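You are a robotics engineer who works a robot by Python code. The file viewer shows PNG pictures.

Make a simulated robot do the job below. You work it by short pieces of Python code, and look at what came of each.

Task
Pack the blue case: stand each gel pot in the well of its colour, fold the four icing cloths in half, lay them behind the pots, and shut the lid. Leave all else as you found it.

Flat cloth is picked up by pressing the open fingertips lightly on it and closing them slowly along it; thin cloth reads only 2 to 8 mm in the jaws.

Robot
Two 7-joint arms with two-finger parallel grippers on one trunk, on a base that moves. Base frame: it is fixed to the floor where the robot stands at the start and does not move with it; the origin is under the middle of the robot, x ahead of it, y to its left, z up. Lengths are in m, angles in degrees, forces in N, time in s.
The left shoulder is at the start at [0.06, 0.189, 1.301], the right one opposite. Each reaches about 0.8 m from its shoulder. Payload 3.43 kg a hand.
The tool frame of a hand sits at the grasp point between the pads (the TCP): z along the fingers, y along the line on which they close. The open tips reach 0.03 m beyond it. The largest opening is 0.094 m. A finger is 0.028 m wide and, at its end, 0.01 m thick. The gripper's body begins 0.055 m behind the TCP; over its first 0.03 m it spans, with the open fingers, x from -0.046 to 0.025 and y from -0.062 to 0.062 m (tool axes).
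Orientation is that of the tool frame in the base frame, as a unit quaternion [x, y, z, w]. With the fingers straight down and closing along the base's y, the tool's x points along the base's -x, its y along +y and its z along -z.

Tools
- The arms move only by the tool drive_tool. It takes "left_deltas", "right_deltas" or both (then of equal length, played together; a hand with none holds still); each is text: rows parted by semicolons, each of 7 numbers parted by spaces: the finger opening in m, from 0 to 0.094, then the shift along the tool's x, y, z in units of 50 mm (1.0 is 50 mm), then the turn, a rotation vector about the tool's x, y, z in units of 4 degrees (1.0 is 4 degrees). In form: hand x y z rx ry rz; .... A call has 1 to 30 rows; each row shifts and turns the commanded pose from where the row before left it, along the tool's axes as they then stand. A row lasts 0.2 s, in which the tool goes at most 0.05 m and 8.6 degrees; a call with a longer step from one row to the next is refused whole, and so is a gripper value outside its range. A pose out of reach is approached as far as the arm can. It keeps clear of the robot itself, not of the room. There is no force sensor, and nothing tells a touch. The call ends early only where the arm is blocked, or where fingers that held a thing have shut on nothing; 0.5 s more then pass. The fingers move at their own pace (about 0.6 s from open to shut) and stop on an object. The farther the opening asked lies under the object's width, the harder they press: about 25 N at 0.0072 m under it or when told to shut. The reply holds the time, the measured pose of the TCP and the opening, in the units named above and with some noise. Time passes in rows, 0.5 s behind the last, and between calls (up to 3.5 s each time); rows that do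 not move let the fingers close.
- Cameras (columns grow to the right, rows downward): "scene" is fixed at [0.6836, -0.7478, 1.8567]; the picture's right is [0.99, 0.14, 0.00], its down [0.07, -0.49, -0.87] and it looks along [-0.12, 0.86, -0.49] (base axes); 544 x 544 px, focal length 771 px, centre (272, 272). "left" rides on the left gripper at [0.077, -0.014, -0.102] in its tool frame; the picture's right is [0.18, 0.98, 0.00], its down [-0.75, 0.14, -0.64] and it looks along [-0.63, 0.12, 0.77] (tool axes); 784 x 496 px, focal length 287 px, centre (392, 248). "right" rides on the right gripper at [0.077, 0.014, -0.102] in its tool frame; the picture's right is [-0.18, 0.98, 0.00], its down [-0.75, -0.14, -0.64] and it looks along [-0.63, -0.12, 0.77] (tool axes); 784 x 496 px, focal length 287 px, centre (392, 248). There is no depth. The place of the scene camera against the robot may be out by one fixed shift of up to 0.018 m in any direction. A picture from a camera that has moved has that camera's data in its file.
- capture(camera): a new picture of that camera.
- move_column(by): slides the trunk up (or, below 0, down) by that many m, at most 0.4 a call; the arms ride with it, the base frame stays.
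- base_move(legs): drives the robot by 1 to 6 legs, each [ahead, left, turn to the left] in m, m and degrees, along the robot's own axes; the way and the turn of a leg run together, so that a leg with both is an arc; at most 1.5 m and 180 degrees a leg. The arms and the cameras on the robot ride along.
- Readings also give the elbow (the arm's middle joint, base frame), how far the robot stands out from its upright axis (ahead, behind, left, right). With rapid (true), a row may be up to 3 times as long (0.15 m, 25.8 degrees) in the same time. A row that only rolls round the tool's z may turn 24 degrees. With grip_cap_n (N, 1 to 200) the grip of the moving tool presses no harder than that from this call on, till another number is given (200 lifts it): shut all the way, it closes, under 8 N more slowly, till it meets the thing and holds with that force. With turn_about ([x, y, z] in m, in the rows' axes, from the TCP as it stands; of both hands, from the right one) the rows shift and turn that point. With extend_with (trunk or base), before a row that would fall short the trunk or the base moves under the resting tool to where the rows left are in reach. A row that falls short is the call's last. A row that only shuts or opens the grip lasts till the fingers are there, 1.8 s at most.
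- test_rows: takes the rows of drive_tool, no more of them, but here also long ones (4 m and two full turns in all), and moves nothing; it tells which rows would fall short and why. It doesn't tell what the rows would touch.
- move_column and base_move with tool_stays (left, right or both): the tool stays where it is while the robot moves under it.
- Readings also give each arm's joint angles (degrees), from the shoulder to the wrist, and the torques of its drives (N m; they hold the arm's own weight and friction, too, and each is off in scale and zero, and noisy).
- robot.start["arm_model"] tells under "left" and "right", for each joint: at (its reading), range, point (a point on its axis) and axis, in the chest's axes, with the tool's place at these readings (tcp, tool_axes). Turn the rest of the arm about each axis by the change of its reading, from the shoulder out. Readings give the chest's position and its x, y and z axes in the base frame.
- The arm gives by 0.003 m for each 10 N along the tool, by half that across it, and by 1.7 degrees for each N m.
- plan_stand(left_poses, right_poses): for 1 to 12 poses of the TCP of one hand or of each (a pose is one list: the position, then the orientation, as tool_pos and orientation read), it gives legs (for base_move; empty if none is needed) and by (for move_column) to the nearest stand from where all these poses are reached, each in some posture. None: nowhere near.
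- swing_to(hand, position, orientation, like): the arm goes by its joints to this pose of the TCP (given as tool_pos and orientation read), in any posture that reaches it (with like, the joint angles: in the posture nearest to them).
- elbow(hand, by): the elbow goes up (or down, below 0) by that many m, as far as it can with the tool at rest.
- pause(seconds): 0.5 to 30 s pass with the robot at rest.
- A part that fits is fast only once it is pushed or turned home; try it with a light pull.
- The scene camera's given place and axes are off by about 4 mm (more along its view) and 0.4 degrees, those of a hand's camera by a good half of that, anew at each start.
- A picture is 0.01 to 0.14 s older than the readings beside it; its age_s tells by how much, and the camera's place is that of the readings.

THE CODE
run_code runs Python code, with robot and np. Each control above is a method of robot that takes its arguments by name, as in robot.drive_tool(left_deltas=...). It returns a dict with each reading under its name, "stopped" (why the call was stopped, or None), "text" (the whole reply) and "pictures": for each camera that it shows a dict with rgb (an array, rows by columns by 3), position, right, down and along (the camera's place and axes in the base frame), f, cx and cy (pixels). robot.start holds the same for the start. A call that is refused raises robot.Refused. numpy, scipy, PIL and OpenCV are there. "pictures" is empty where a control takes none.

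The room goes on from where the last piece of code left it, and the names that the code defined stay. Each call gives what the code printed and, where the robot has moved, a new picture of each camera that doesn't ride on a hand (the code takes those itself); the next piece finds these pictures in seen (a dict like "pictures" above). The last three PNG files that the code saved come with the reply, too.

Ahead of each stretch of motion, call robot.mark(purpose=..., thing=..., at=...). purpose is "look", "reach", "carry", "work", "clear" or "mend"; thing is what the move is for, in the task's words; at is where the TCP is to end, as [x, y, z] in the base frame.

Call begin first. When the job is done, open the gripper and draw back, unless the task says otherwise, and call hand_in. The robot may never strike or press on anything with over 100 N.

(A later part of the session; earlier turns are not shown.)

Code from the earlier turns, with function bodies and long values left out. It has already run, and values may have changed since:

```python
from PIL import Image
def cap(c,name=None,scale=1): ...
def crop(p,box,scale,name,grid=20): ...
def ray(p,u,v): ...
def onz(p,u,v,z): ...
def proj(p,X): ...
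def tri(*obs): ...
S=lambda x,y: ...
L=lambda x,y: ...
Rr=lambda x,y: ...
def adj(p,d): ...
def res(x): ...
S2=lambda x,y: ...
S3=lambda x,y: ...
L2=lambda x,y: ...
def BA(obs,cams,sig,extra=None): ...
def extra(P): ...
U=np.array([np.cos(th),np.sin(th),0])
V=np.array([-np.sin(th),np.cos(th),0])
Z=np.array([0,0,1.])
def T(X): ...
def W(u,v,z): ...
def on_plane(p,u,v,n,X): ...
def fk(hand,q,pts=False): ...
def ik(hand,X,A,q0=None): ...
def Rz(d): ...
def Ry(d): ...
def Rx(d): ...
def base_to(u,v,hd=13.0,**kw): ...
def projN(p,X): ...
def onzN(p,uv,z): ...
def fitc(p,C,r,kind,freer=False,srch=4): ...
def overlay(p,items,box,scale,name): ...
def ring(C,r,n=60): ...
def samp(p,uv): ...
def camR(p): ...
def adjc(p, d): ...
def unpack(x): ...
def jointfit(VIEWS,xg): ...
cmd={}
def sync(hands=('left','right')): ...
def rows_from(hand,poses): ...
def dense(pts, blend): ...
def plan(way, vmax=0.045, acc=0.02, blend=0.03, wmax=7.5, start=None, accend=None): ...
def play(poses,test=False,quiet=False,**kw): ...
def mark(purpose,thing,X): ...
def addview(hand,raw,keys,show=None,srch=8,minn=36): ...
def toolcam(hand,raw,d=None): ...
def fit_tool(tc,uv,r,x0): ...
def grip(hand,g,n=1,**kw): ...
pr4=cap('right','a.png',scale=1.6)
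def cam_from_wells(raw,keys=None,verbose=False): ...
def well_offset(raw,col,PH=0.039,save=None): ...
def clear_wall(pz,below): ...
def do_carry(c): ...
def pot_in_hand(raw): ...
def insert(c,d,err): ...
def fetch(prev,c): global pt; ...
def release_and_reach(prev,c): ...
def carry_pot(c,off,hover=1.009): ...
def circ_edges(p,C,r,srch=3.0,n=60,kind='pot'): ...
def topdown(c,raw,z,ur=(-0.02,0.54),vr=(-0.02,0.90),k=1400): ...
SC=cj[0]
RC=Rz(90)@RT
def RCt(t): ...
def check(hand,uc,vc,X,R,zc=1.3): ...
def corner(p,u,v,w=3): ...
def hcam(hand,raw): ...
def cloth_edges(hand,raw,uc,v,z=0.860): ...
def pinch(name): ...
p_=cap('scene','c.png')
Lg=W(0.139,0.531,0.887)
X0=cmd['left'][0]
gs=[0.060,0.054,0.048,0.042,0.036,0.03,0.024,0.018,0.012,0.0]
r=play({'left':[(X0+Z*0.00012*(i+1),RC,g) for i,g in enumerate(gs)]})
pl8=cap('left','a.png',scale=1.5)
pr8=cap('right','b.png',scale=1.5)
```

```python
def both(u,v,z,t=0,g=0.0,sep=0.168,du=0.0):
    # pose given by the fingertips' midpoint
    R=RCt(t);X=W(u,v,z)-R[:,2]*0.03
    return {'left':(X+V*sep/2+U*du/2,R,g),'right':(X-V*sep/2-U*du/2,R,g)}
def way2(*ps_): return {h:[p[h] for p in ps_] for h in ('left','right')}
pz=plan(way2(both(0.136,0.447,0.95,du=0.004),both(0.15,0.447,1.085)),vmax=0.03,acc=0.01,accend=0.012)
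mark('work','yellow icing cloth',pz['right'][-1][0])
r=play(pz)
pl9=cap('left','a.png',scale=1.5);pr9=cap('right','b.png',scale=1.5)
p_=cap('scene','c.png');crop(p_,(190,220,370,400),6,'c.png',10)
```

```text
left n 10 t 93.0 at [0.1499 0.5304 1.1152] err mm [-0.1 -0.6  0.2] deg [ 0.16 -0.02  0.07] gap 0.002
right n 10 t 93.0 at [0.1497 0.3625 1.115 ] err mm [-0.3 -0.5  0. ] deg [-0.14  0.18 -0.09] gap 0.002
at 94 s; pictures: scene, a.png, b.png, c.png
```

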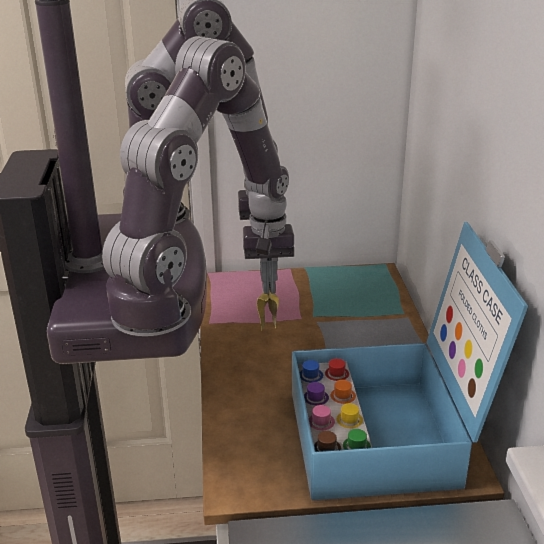

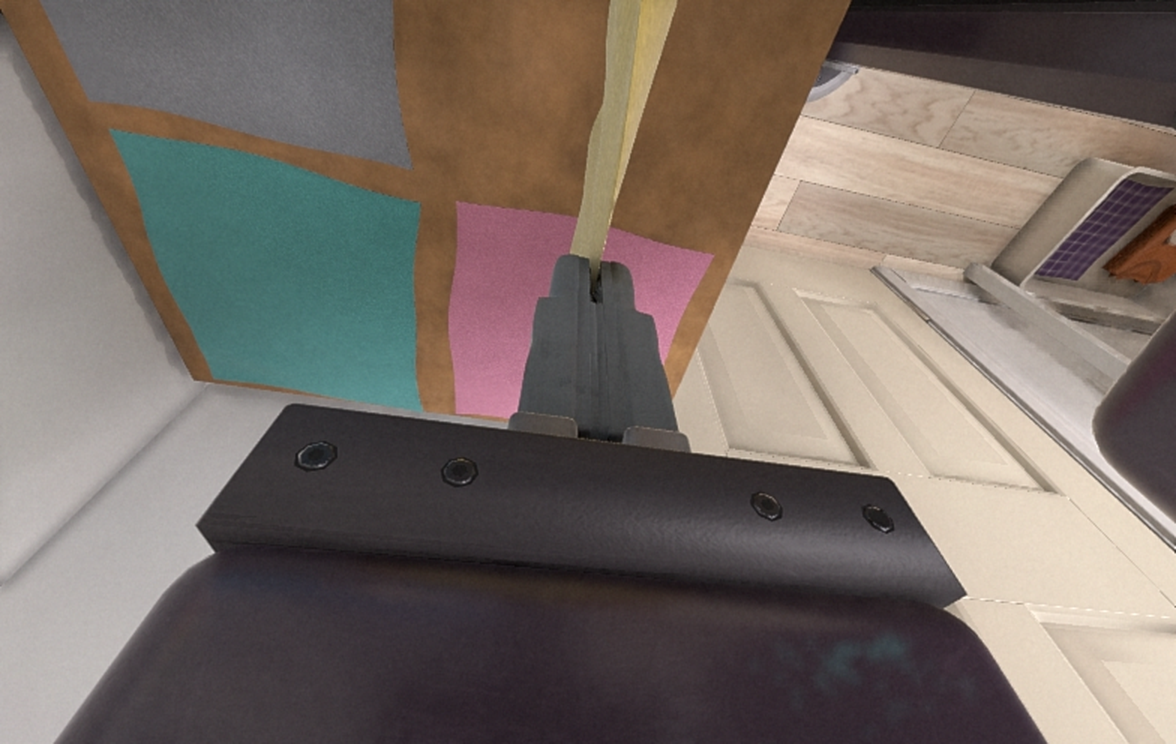

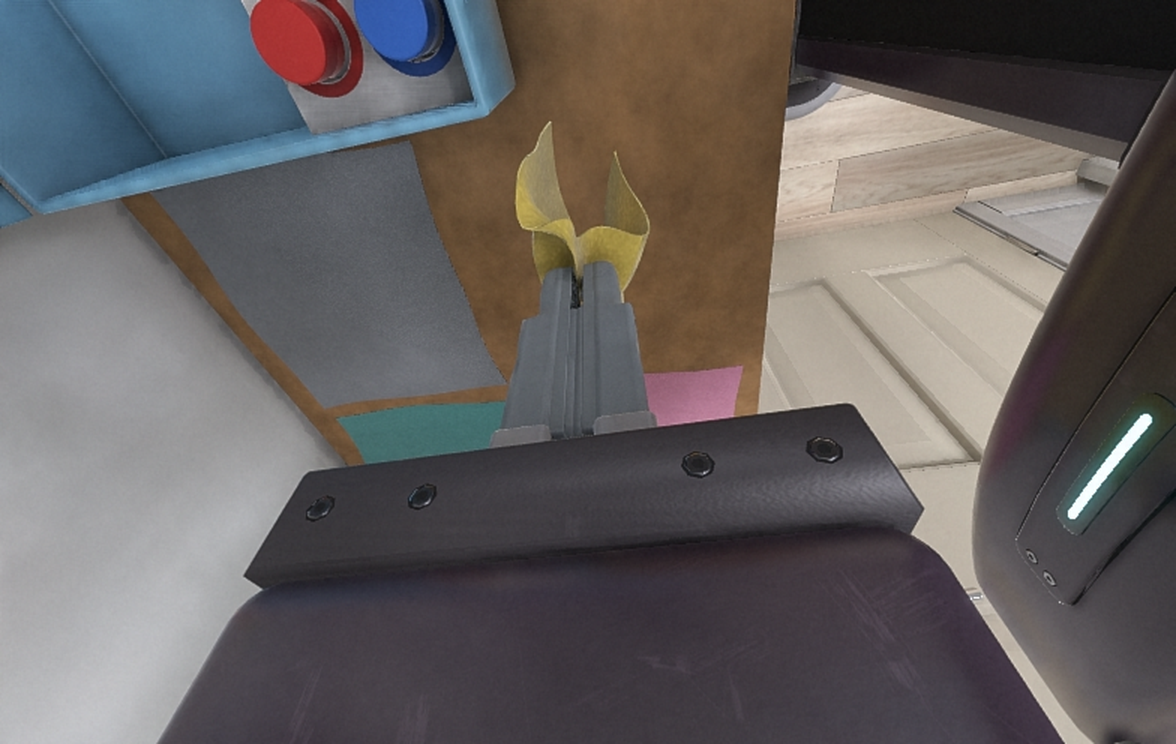

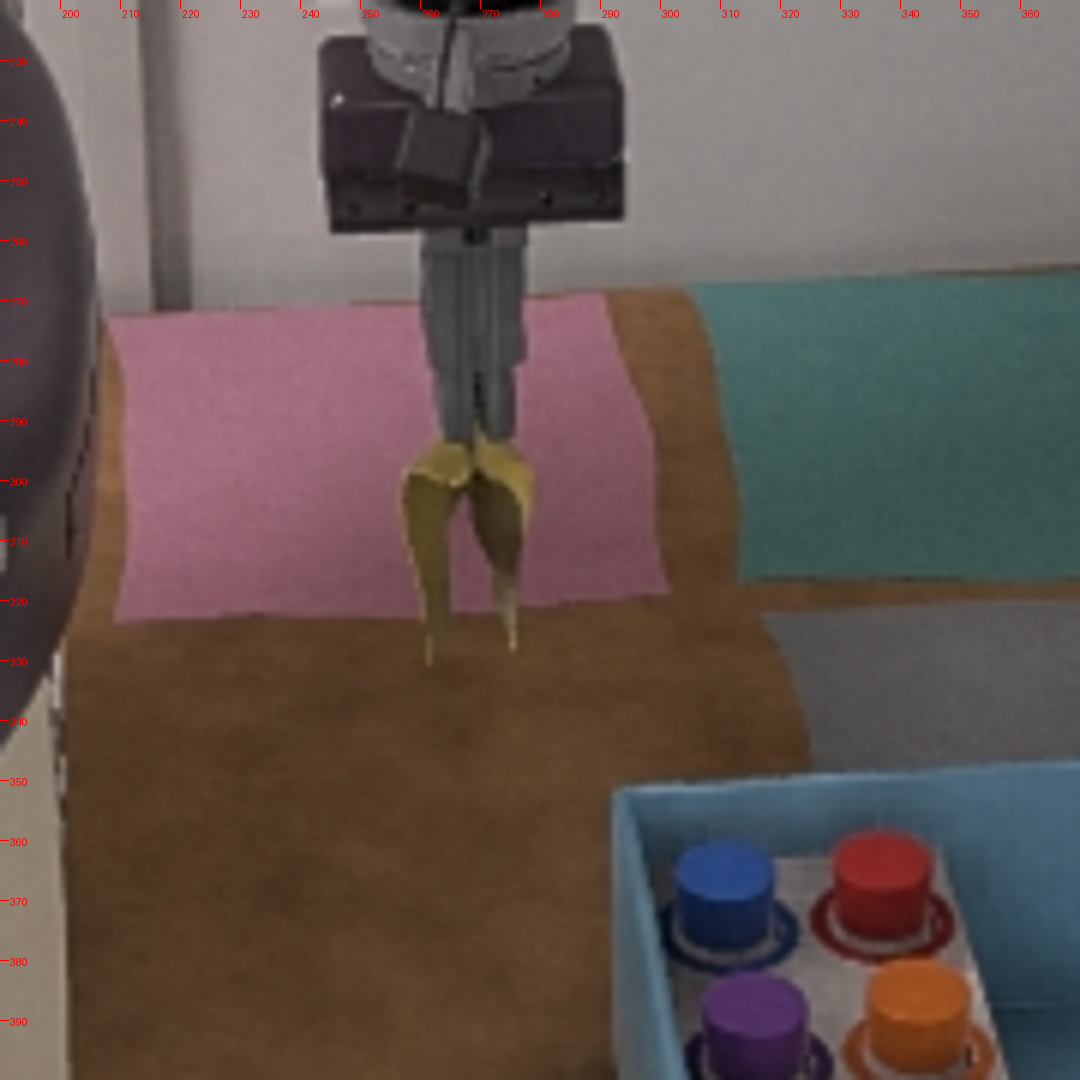

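```python
c9=hcam('right',pr9)
for a,b in (((550/1.5,122/1.5),(190+514/6,220+652/6)),((616/1.5,152/1.5),(190+429/6,220+666/6))):
    X,e=tri((c9,*a),(SC,*b));print(T(X),e)
# case geometry in the told frame of the right hand
print('rim BL inner',T(onz(c9,46/1.5,199/1.5,0.968)),'rim FL inner',T(onz(c9,473/1.5,101/1.5,0.968)),'insert BL',T(onz(c9,312/1.5,133/1.5,0.938)),'floor BL',T(onz(c9,165/1.5,157/1.5,0.865)))
c4h=hcam('right',pr4);print('pr4 floor BL',T(tri((c4h,1027/1.6,409/1.6),(SC,*S2(1150,668)))[0]),T(onz(c4h,1027/1.6,409/1.6,0.865)),'rim',T(onz(c4h,1145/1.6,528/1.6,0.968)))
def lid_clear(pose):
    out=[]
    for h,(X,R,g) in pose.items():
        for a in (-.046,.025):
            for c_ in (-.055,-.085,-.12):
                for b in (-.062,.062):
                    q=T(X+R@np.array([a,b,c_]));out.append(0.459+0.18*(q[2]-0.97)-q[0])
    return min(out)
VC=0.163
wps=[both(0.30,0.33,1.09,8),both(0.40,VC,1.085,20),both(0.43,VC,0.965,25)]
pz=plan(way2(*wps),vmax=0.04,acc=0.012,accend=0.008,blend=[0.08,0.02]);play(pz,test=True)
print([round(lid_clear({h:pz[h][i] for h in pz}),3) for i in range(len(pz['left']))])
```

```text
[0.1553 0.3164 1.0216] [array([-2.6,  0.6]), array([-0.8,  0.1])]
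[0.1296 0.3361 1.0051] [array([-0.7,  0.1]), array([-0.2, -0. ])]
rim BL inner [0.4494 0.3088 0.968 ] rim FL inner [0.1948 0.3089 0.968 ] insert BL [0.2995 0.3093 0.938 ] floor BL [0.4616 0.3094 0.865 ]
pr4 floor BL [0.4582 0.3076 0.8709] [0.4667 0.3159 0.865 ] rim [0.4596 0.3092 0.968 ]
17 every row is in reach
[np.float64(0.277), np.float64(0.262), np.float64(0.239), np.float64(0.213), np.float64(0.186), np.float64(0.162), np.float64(0.141), np.float64(0.123), np.float64(0.107), np.float64(0.092), np.float64(0.077), np.float64(0.061), np.float64(0.049), np.float64(0.039), np.float64(0.032), np.float64(0.028), np.float64(0.026)]
at 94 s; pictures: scene
```

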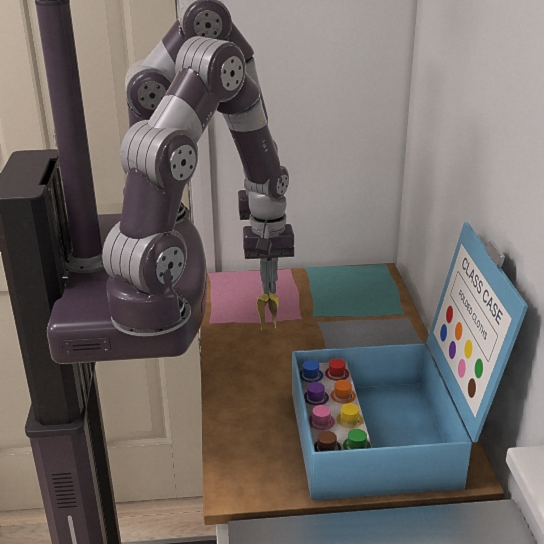

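```python
VC=0.165
wps=[both(0.30,0.33,1.09,8),both(0.40,VC,1.085,20),both(0.43,VC,0.962,25)]
pz=plan(way2(*wps),vmax=0.04,acc=0.012,accend=0.008,blend=[0.08,0.02])
mark('carry','yellow icing cloth',both(0.35,VC,0.888)['right'][0])
r=play(pz)
print(r['left_joint angles'],r['right_joint angles'])
def views(box=(300,300,480,480)):
    global PL,PR,PS
    PL=cap('left','a.png',scale=1.5);PR=cap('right','b.png',scale=1.5)
    PS=cap('scene','c.png');crop(PS,box,6,'c.png',10)
views()
```

```text
left n 17 t 98.6 at [0.4177 0.2491 0.9889] err mm [ 0.4  0.1 -0.3] deg [0.2  0.25 0.09] gap 0.002
right n 17 t 98.6 at [0.4174 0.0799 0.989 ] err mm [ 0.  -1.1 -0.2] deg [0.03 0.25 0.14] gap 0.002
[-33.5, 53.9, 28.3, 63.4, -46.2, 18.9, 165.5] [7.5, 30.3, 60.3, 61.5, 44.9, 4.4, -141.5]
at 99 s; pictures: scene, a.png, b.png, c.png
```

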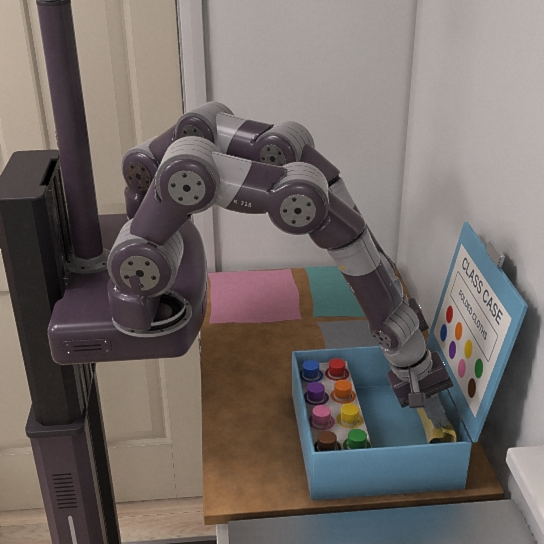

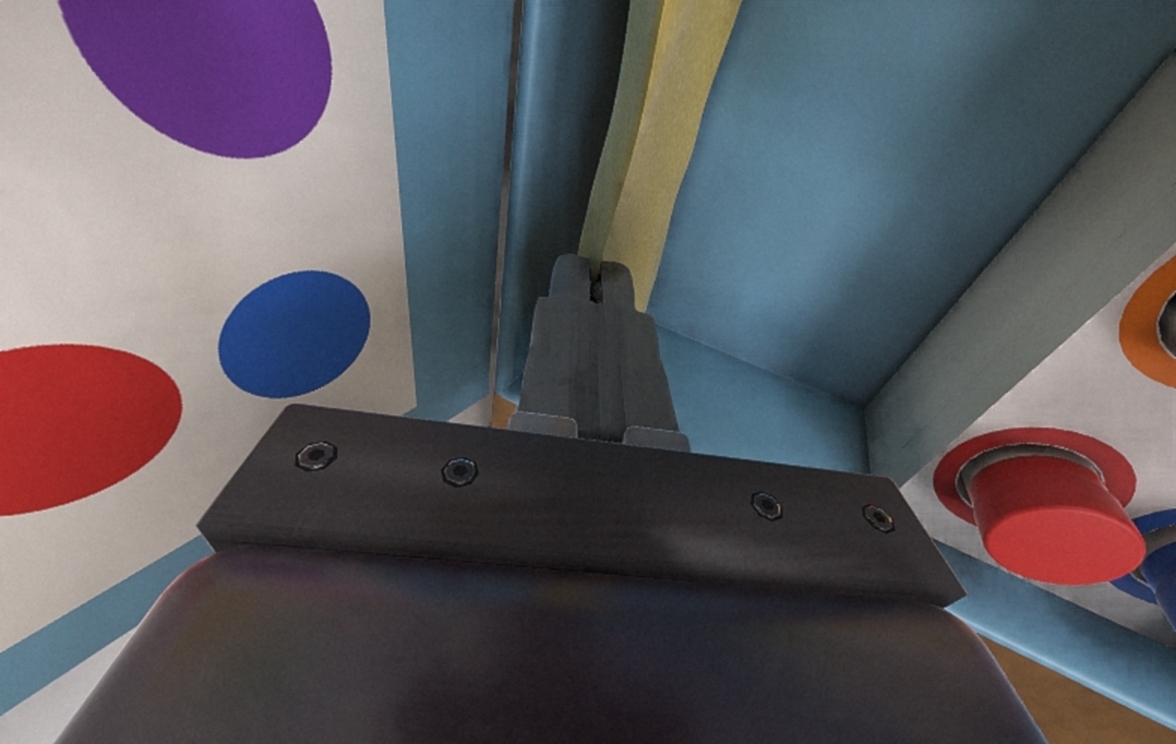

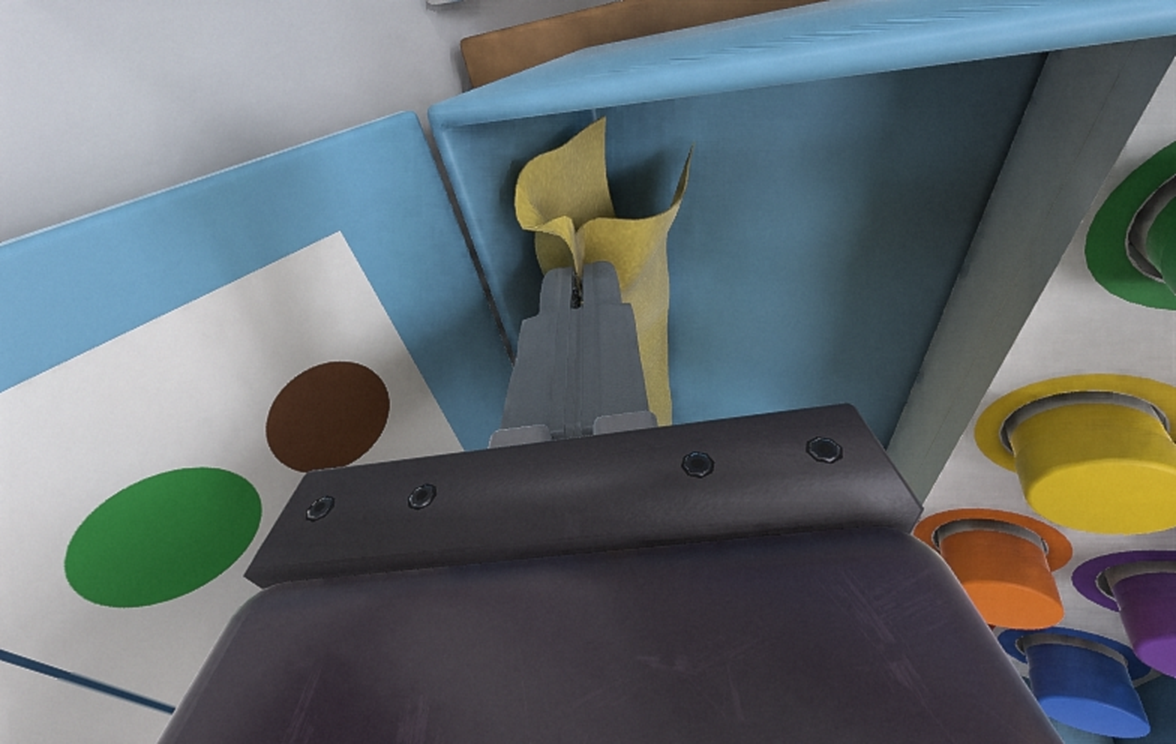

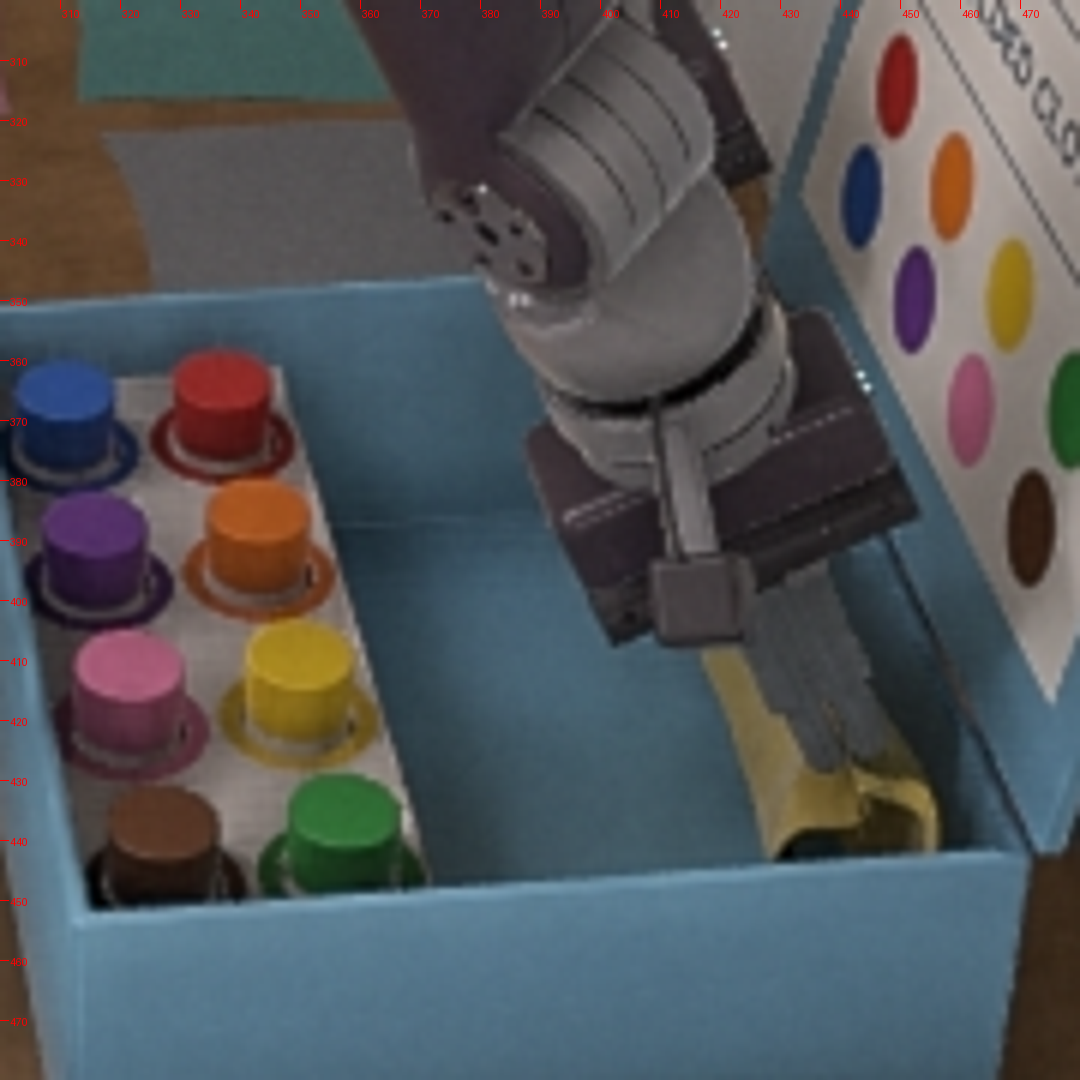

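```python
def pot_clear(pose):
    out=[]
    for h,(X,R,g) in pose.items():
        for b in np.linspace(-.062,.062,13):
            q=T(X+R@np.array([0,b,-.055]));out.append(np.hypot(max(q[0]-0.295,0),max(q[2]-0.963,0)))
    return min(out)
wps=[both(0.426,VC,0.945,22),both(0.398,VC,0.925,14),both(0.355,VC,0.889,0)]
pz=plan(way2(*wps),vmax=0.014,acc=0.007,accend=0.007,blend=0.01,wmax=4);play(pz,test=True)
print([(round(lid_clear({h:pz[h][i] for h in pz}),3),round(pot_clear({h:pz[h][i] for h in pz}),3)) for i in range(len(pz['left']))])
r=play(pz);views()
```

```text
9 every row is in reach
[(np.float64(0.024), np.float64(0.063)), (np.float64(0.023), np.float64(0.055)), (np.float64(0.025), np.float64(0.047)), (np.float64(0.03), np.float64(0.039)), (np.float64(0.033), np.float64(0.032)), (np.float64(0.036), np.float64(0.025)), (np.float64(0.039), np.float64(0.018)), (np.float64(0.042), np.float64(0.013)), (np.float64(0.043), np.float64(0.011))]
left n 9 t 100.9 at [0.3556 0.2489 0.9183] err mm [ 0.6 -0.1 -0.7] deg [ 0.32 -0.04 -0.09] gap 0.002
right n 9 t 100.9 at [0.3545 0.0804 0.9185] err mm [-0.5 -0.6 -0.5] deg [-0.07  0.09 -0.18] gap 0.002
at 101 s; pictures: scene, a.png, b.png, c.png
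```

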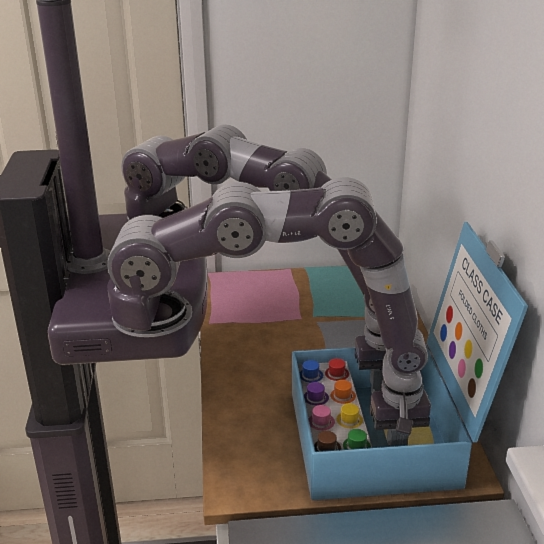

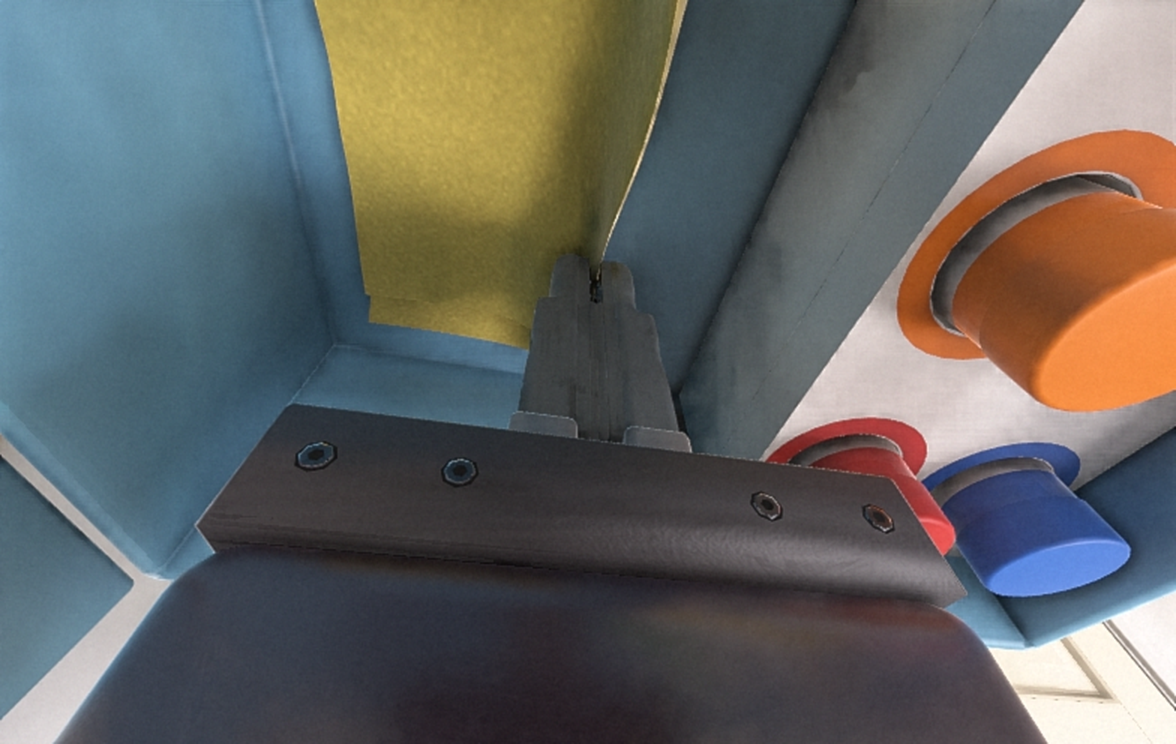

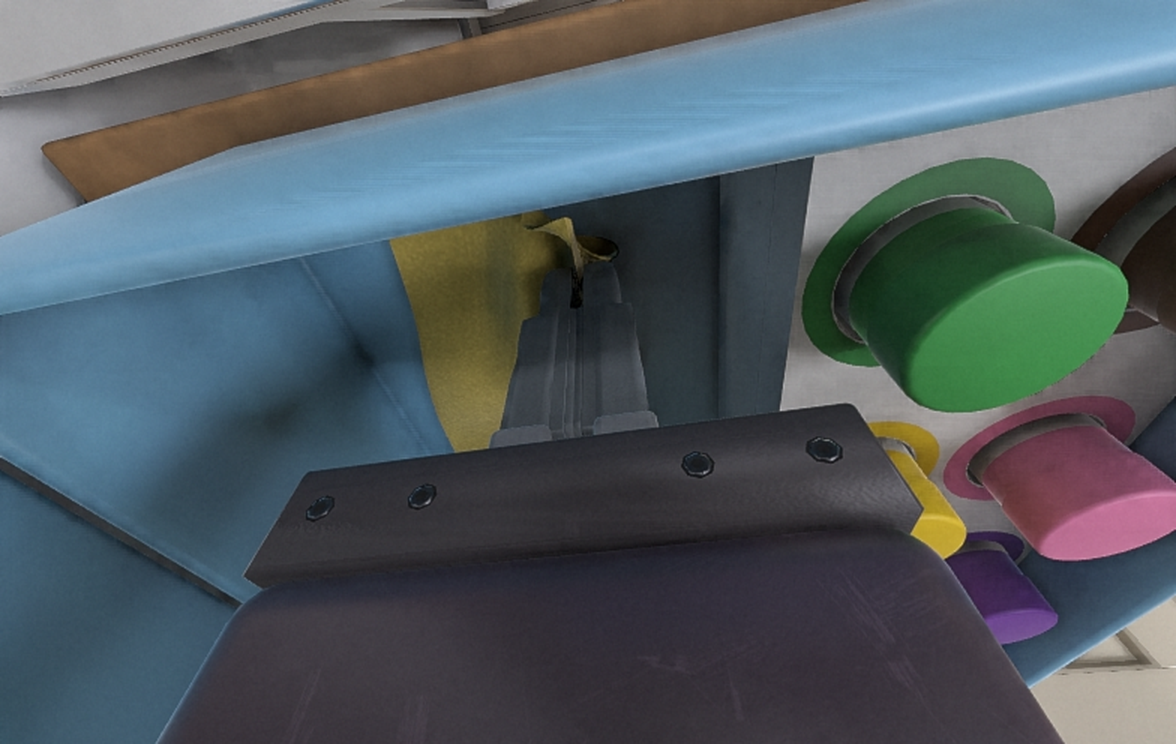

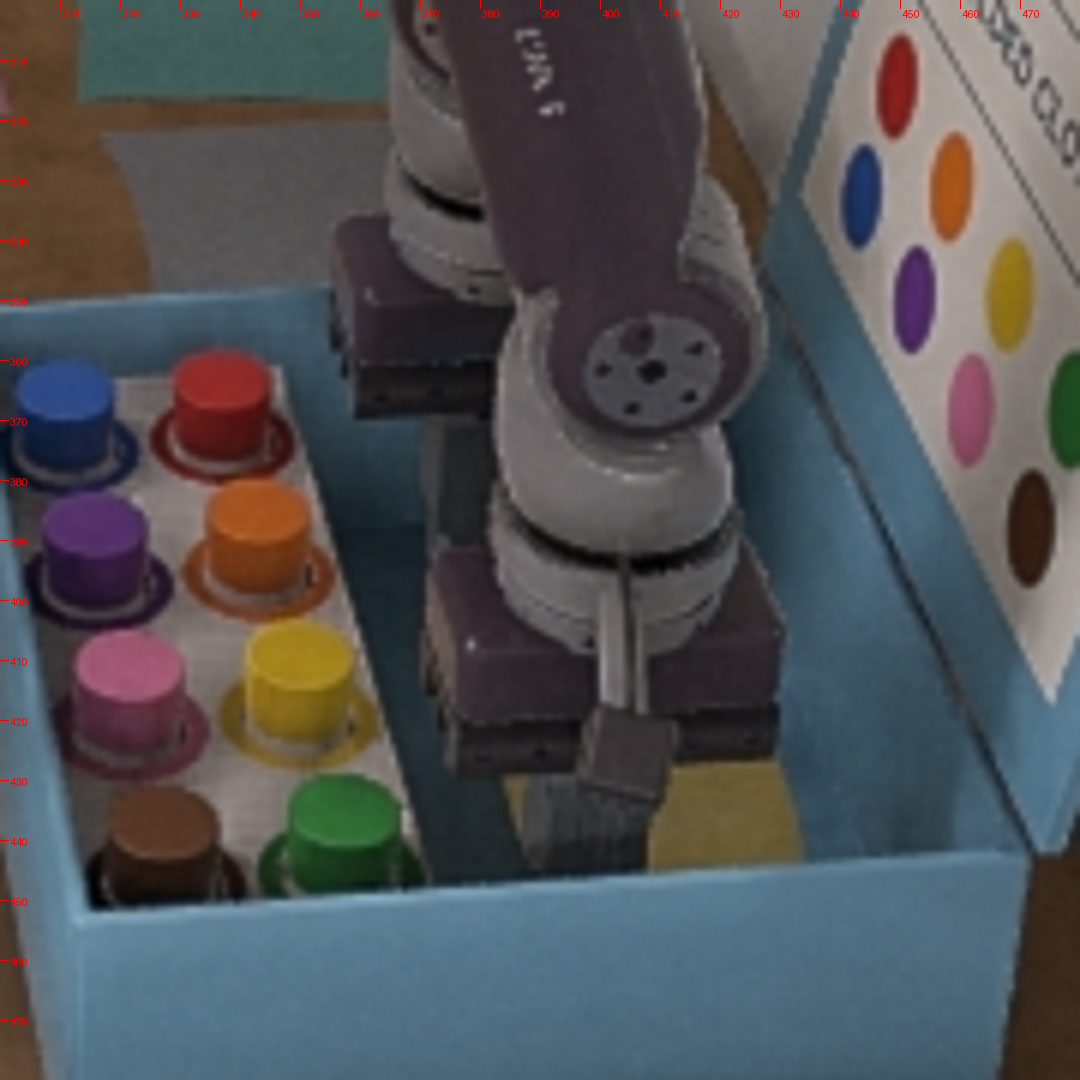

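```python
topdown(hcam('left',PL),PL,0.866,ur=(0.28,0.48),vr=(0.13,0.33),k=3500).save('a.png')
topdown(hcam('right',PR),PR,0.866,ur=(0.28,0.48),vr=(0.0,0.2),k=3500).save('b.png')
```

```text
at 101 s; pictures: a.png, b.png
```

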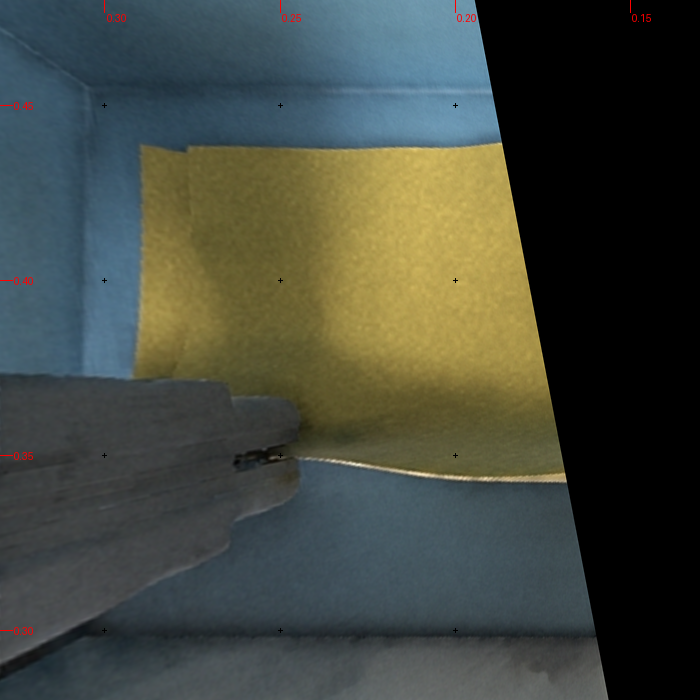

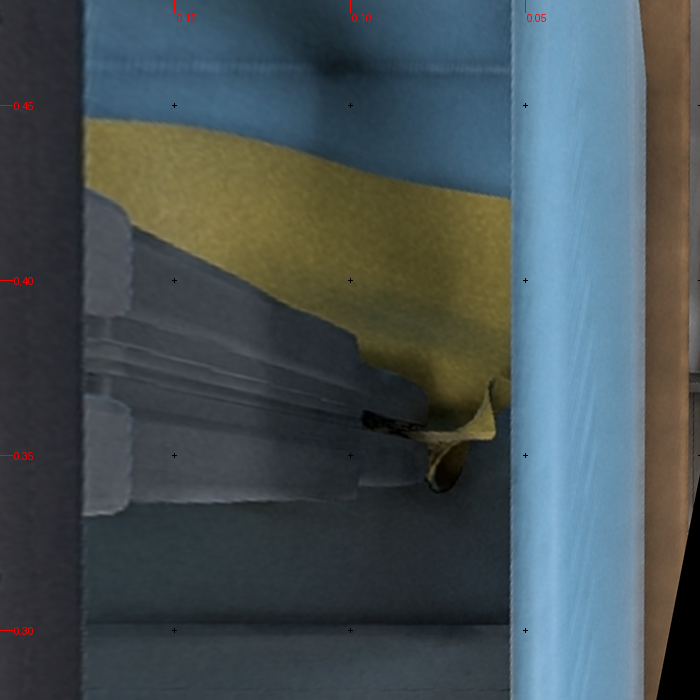

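```python
def seq(*ps_): return way2(*ps_)
mark('clear','yellow icing cloth',both(0.345,VC,1.0)['right'][0])
pz=seq(both(0.351,VC,0.889,0,0.014),both(0.345,VC,0.890,0,0.022),both(0.341,VC,0.895,0,0.022),both(0.340,VC,0.908,0,0.022),both(0.340,VC,0.93,0,0.022),both(0.342,VC,0.96,0,0.024),both(0.345,VC,0.985,0,0.035),both(0.347,VC,0.998,0,0.05))
r=play(pz);views()
```

```text
left n 8 t 103.0 at [0.3473 0.2489 1.0274] err mm [ 0.3 -0.1 -0.6] deg [ 0.18  0.14 -0.09] gap 0.05
right n 8 t 103.0 at [0.3471 0.0806 1.0275] err mm [ 0.1 -0.4 -0.5] deg [ 0.21 -0.27 -0.25] gap 0.0504
at 103 s; pictures: scene, a.png, b.png, c.png
```

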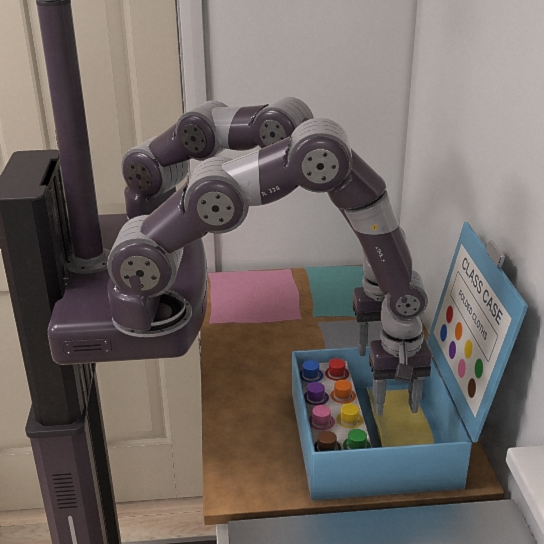

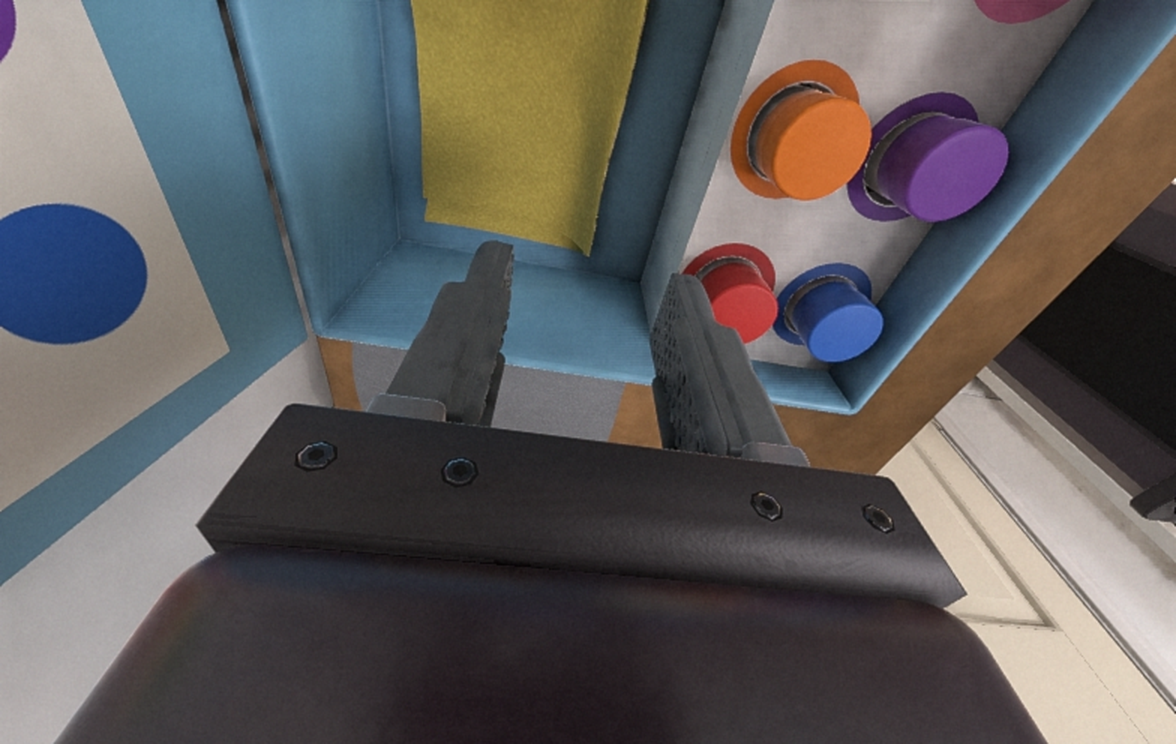

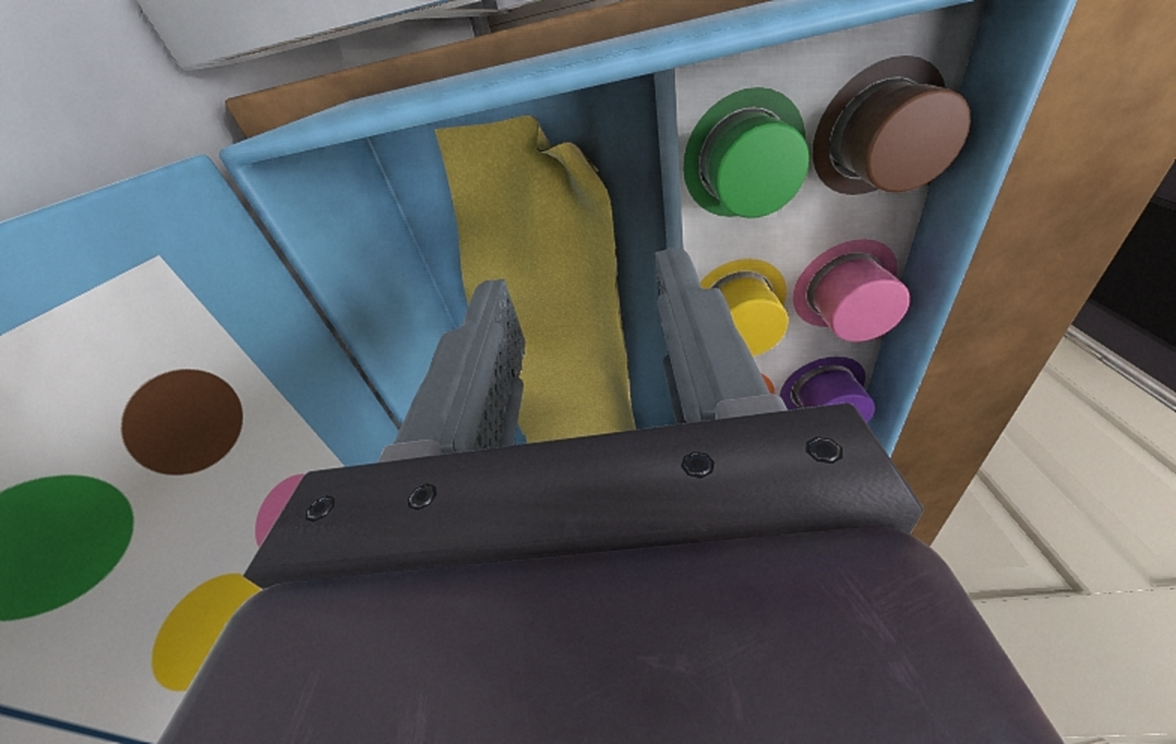

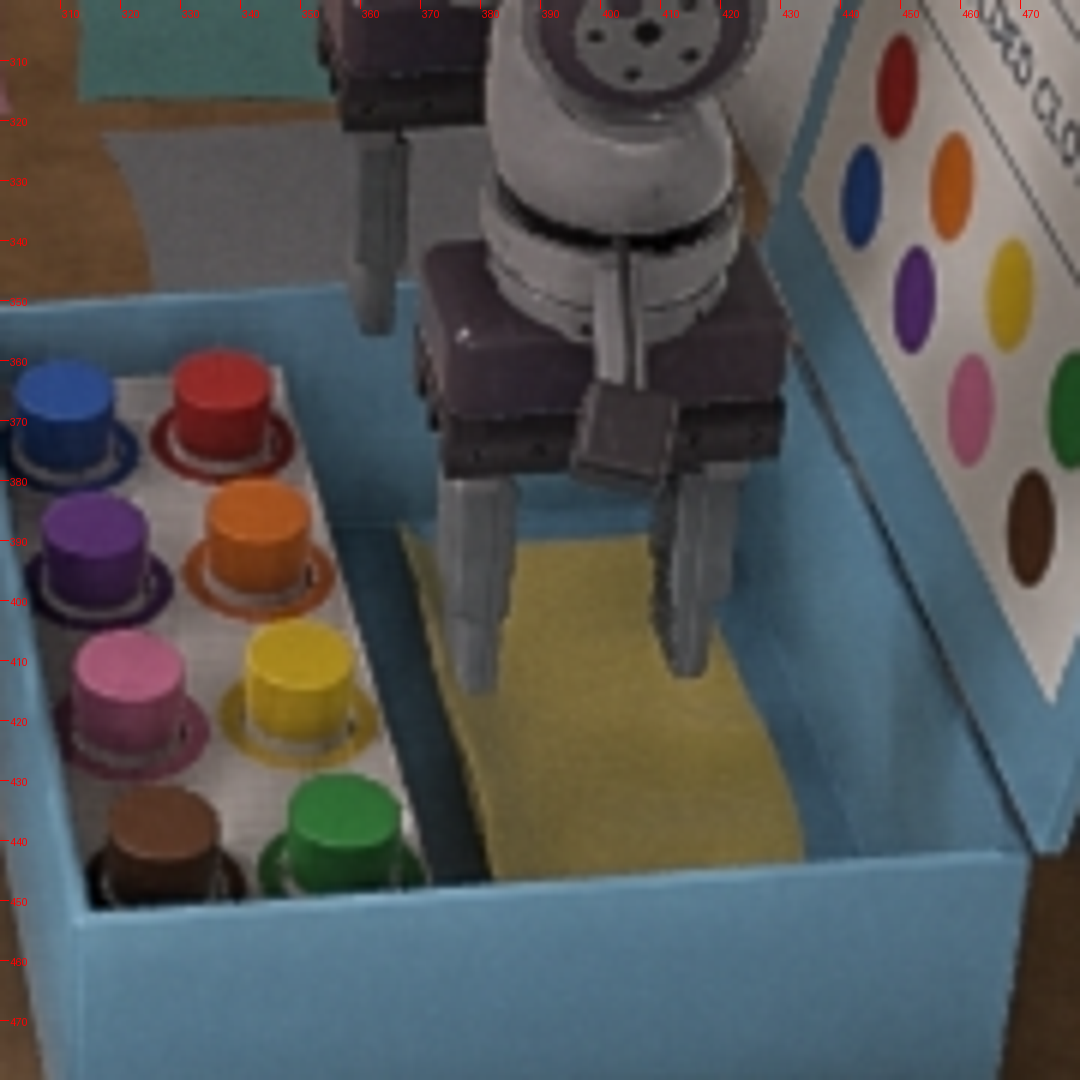

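```python
def baymap(z=0.868):
    a=topdown(hcam('left',PL),PL,z,ur=(0.28,0.48),vr=(0.15,0.33),k=3500);b=topdown(hcam('right',PR),PR,z,ur=(0.28,0.48),vr=(0.0,0.18),k=3500)
    im=Image.new('RGB',(a.width+b.width,a.height));im.paste(a,(0,0));im.paste(b,(a.width,0));im.save('d.png')
baymap();crop(PR,(270,55,450,200),7,'e.png',10)
```

```text
at 103 s; pictures: d.png, e.png
```

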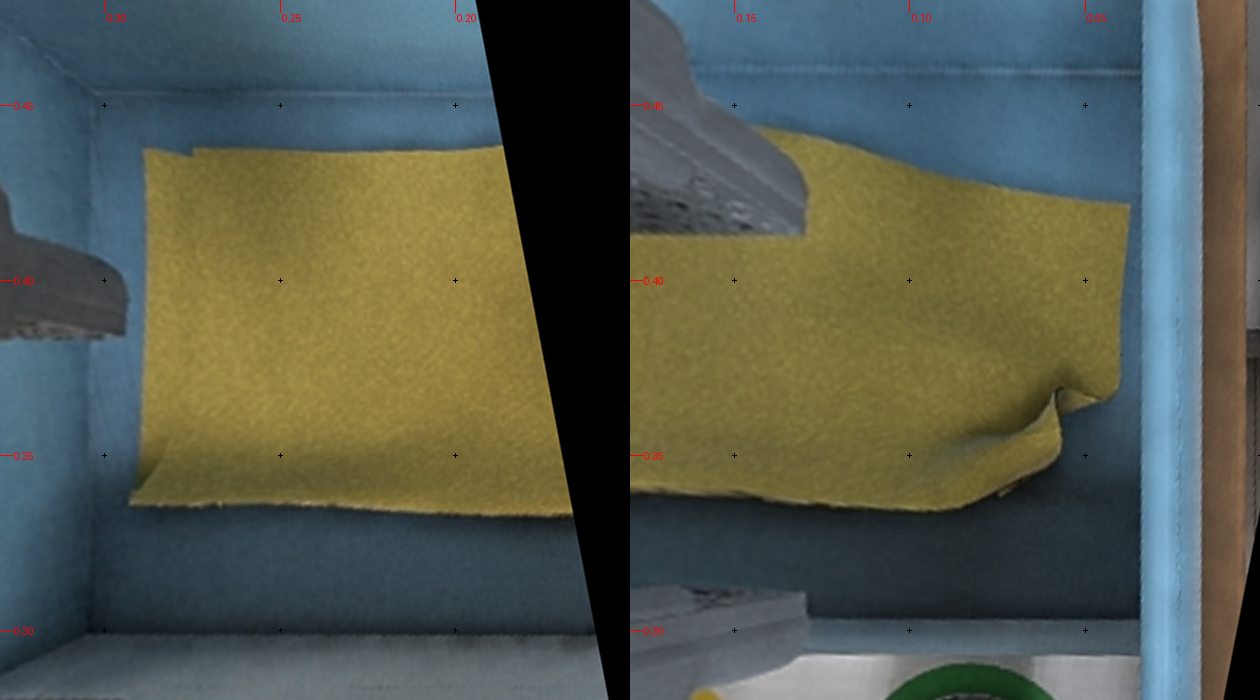

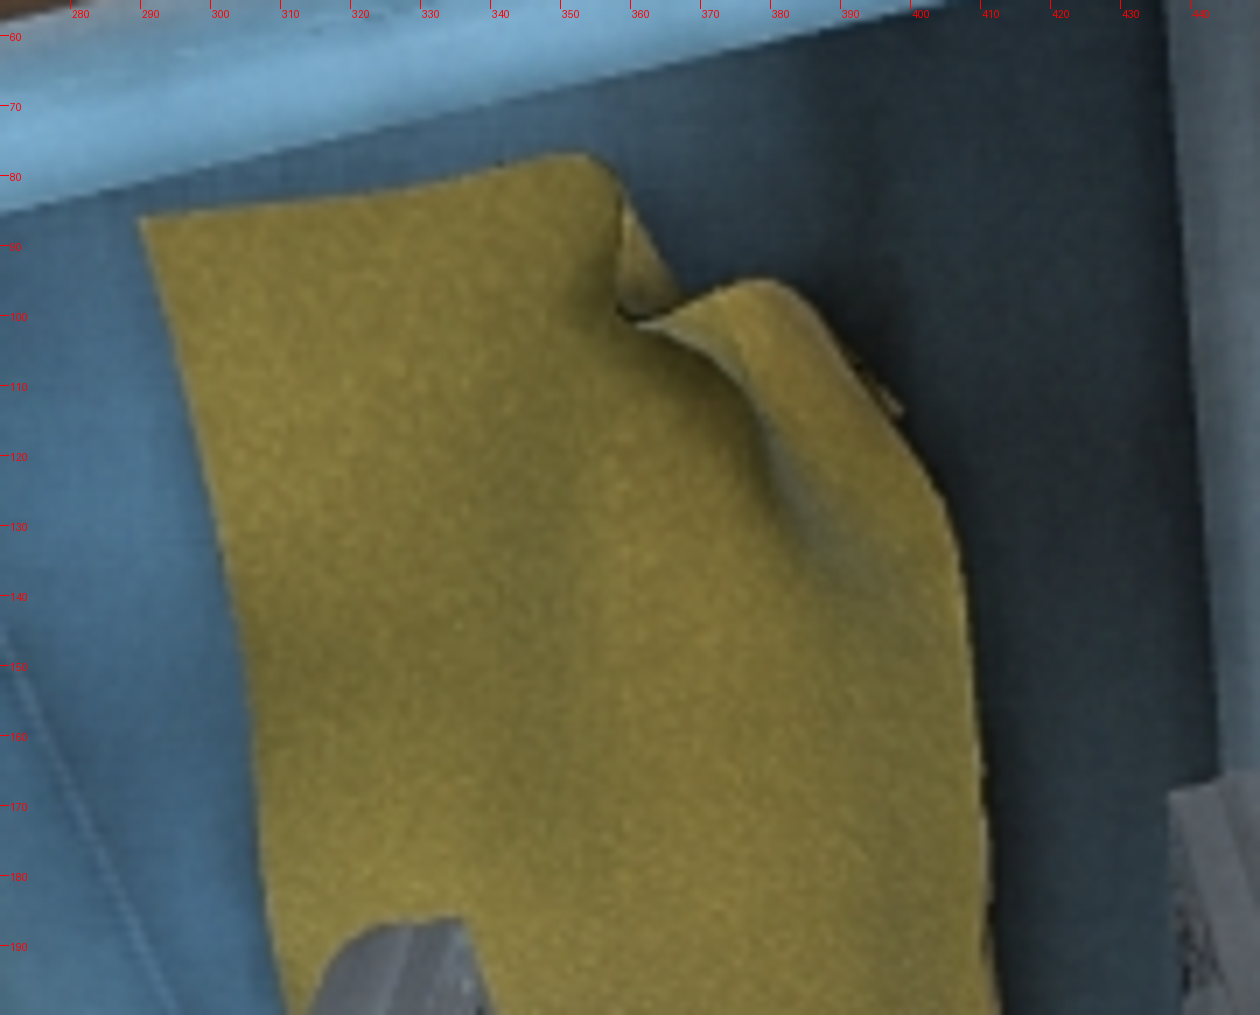

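```python
OP=0.068
wps=[both(0.365,0.30,1.005,0,0.06),both(0.391,0.45,1.005,0,OP,du=-0.003),both(0.391,0.45,0.8575,0,OP,du=-0.003)]
pz=plan(way2(*wps),vmax=0.045,acc=0.02,accend=0.007,blend=[0.05,0.03]);play(pz,test=True)
print(np.array([T(a[0]) for a in pz['right']]))
mark('reach','grey icing cloth',pz['right'][-1][0])
r=play(pz);print(r['left_joint torques'],r['right_joint torques']);views((280,260,460,440))
for h,p_,vs in (('left',PL,(0.52,0.535,0.55)),('right',PR,(0.35,0.365,0.38))):
    for v in vs:
        e=cloth_edges(h,p_,0.391,v);print(h,v,e,e.mean(),np.diff(e))
```

```text
14 every row is in reach
[[0.349  0.0958 1.0288]
 [0.3534 0.1289 1.0305]
 [0.3589 0.1704 1.0326]
 [0.365  0.2119 1.0342]
 [0.3719 0.2532 1.035 ]
 [0.3794 0.2944 1.035 ]
 [0.3869 0.3356 1.035 ]
 [0.3924 0.3654 1.0126]
 [0.3925 0.366  0.9755]
 [0.3925 0.366  0.9449]
 [0.3925 0.366  0.9207]
 [0.3925 0.366  0.9031]
 [0.3925 0.366  0.8921]
 [0.3925 0.366  0.8875]]
left n 14 t 106.2 at [0.389  0.536  0.8878] err mm [-0.5  2.   0.3] deg [0.25 0.05 0.24] gap 0.0672
right n 14 t 106.2 at [0.3923 0.3677 0.8894] err mm [-0.2  1.7  1.9] deg [ 0.07 -0.09  0.07] gap 0.0664
[0.06, -14.59, -7.74, -2.55, 0.03, 0.06, 0.06] [0.39, -15.29, -7.82, -3.26, 0.11, 0.04, -0.09]
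left 0.52 [0.2864 0.497 ] 0.39170000000000005 [0.2106]
left 0.535 [0.2852 0.4966] 0.3909 [0.2114]
left 0.55 [0.2832 0.4964] 0.3898 [0.2132]
right 0.35 [0.276  0.5054] 0.3907 [0.2294]
right 0.365 [0.2786 0.5018] 0.3902 [0.2232]
right 0.38 [0.285  0.5022] 0.39360000000000006 [0.2172]
at 106 s; pictures: scene, a.png, b.png, c.png
```

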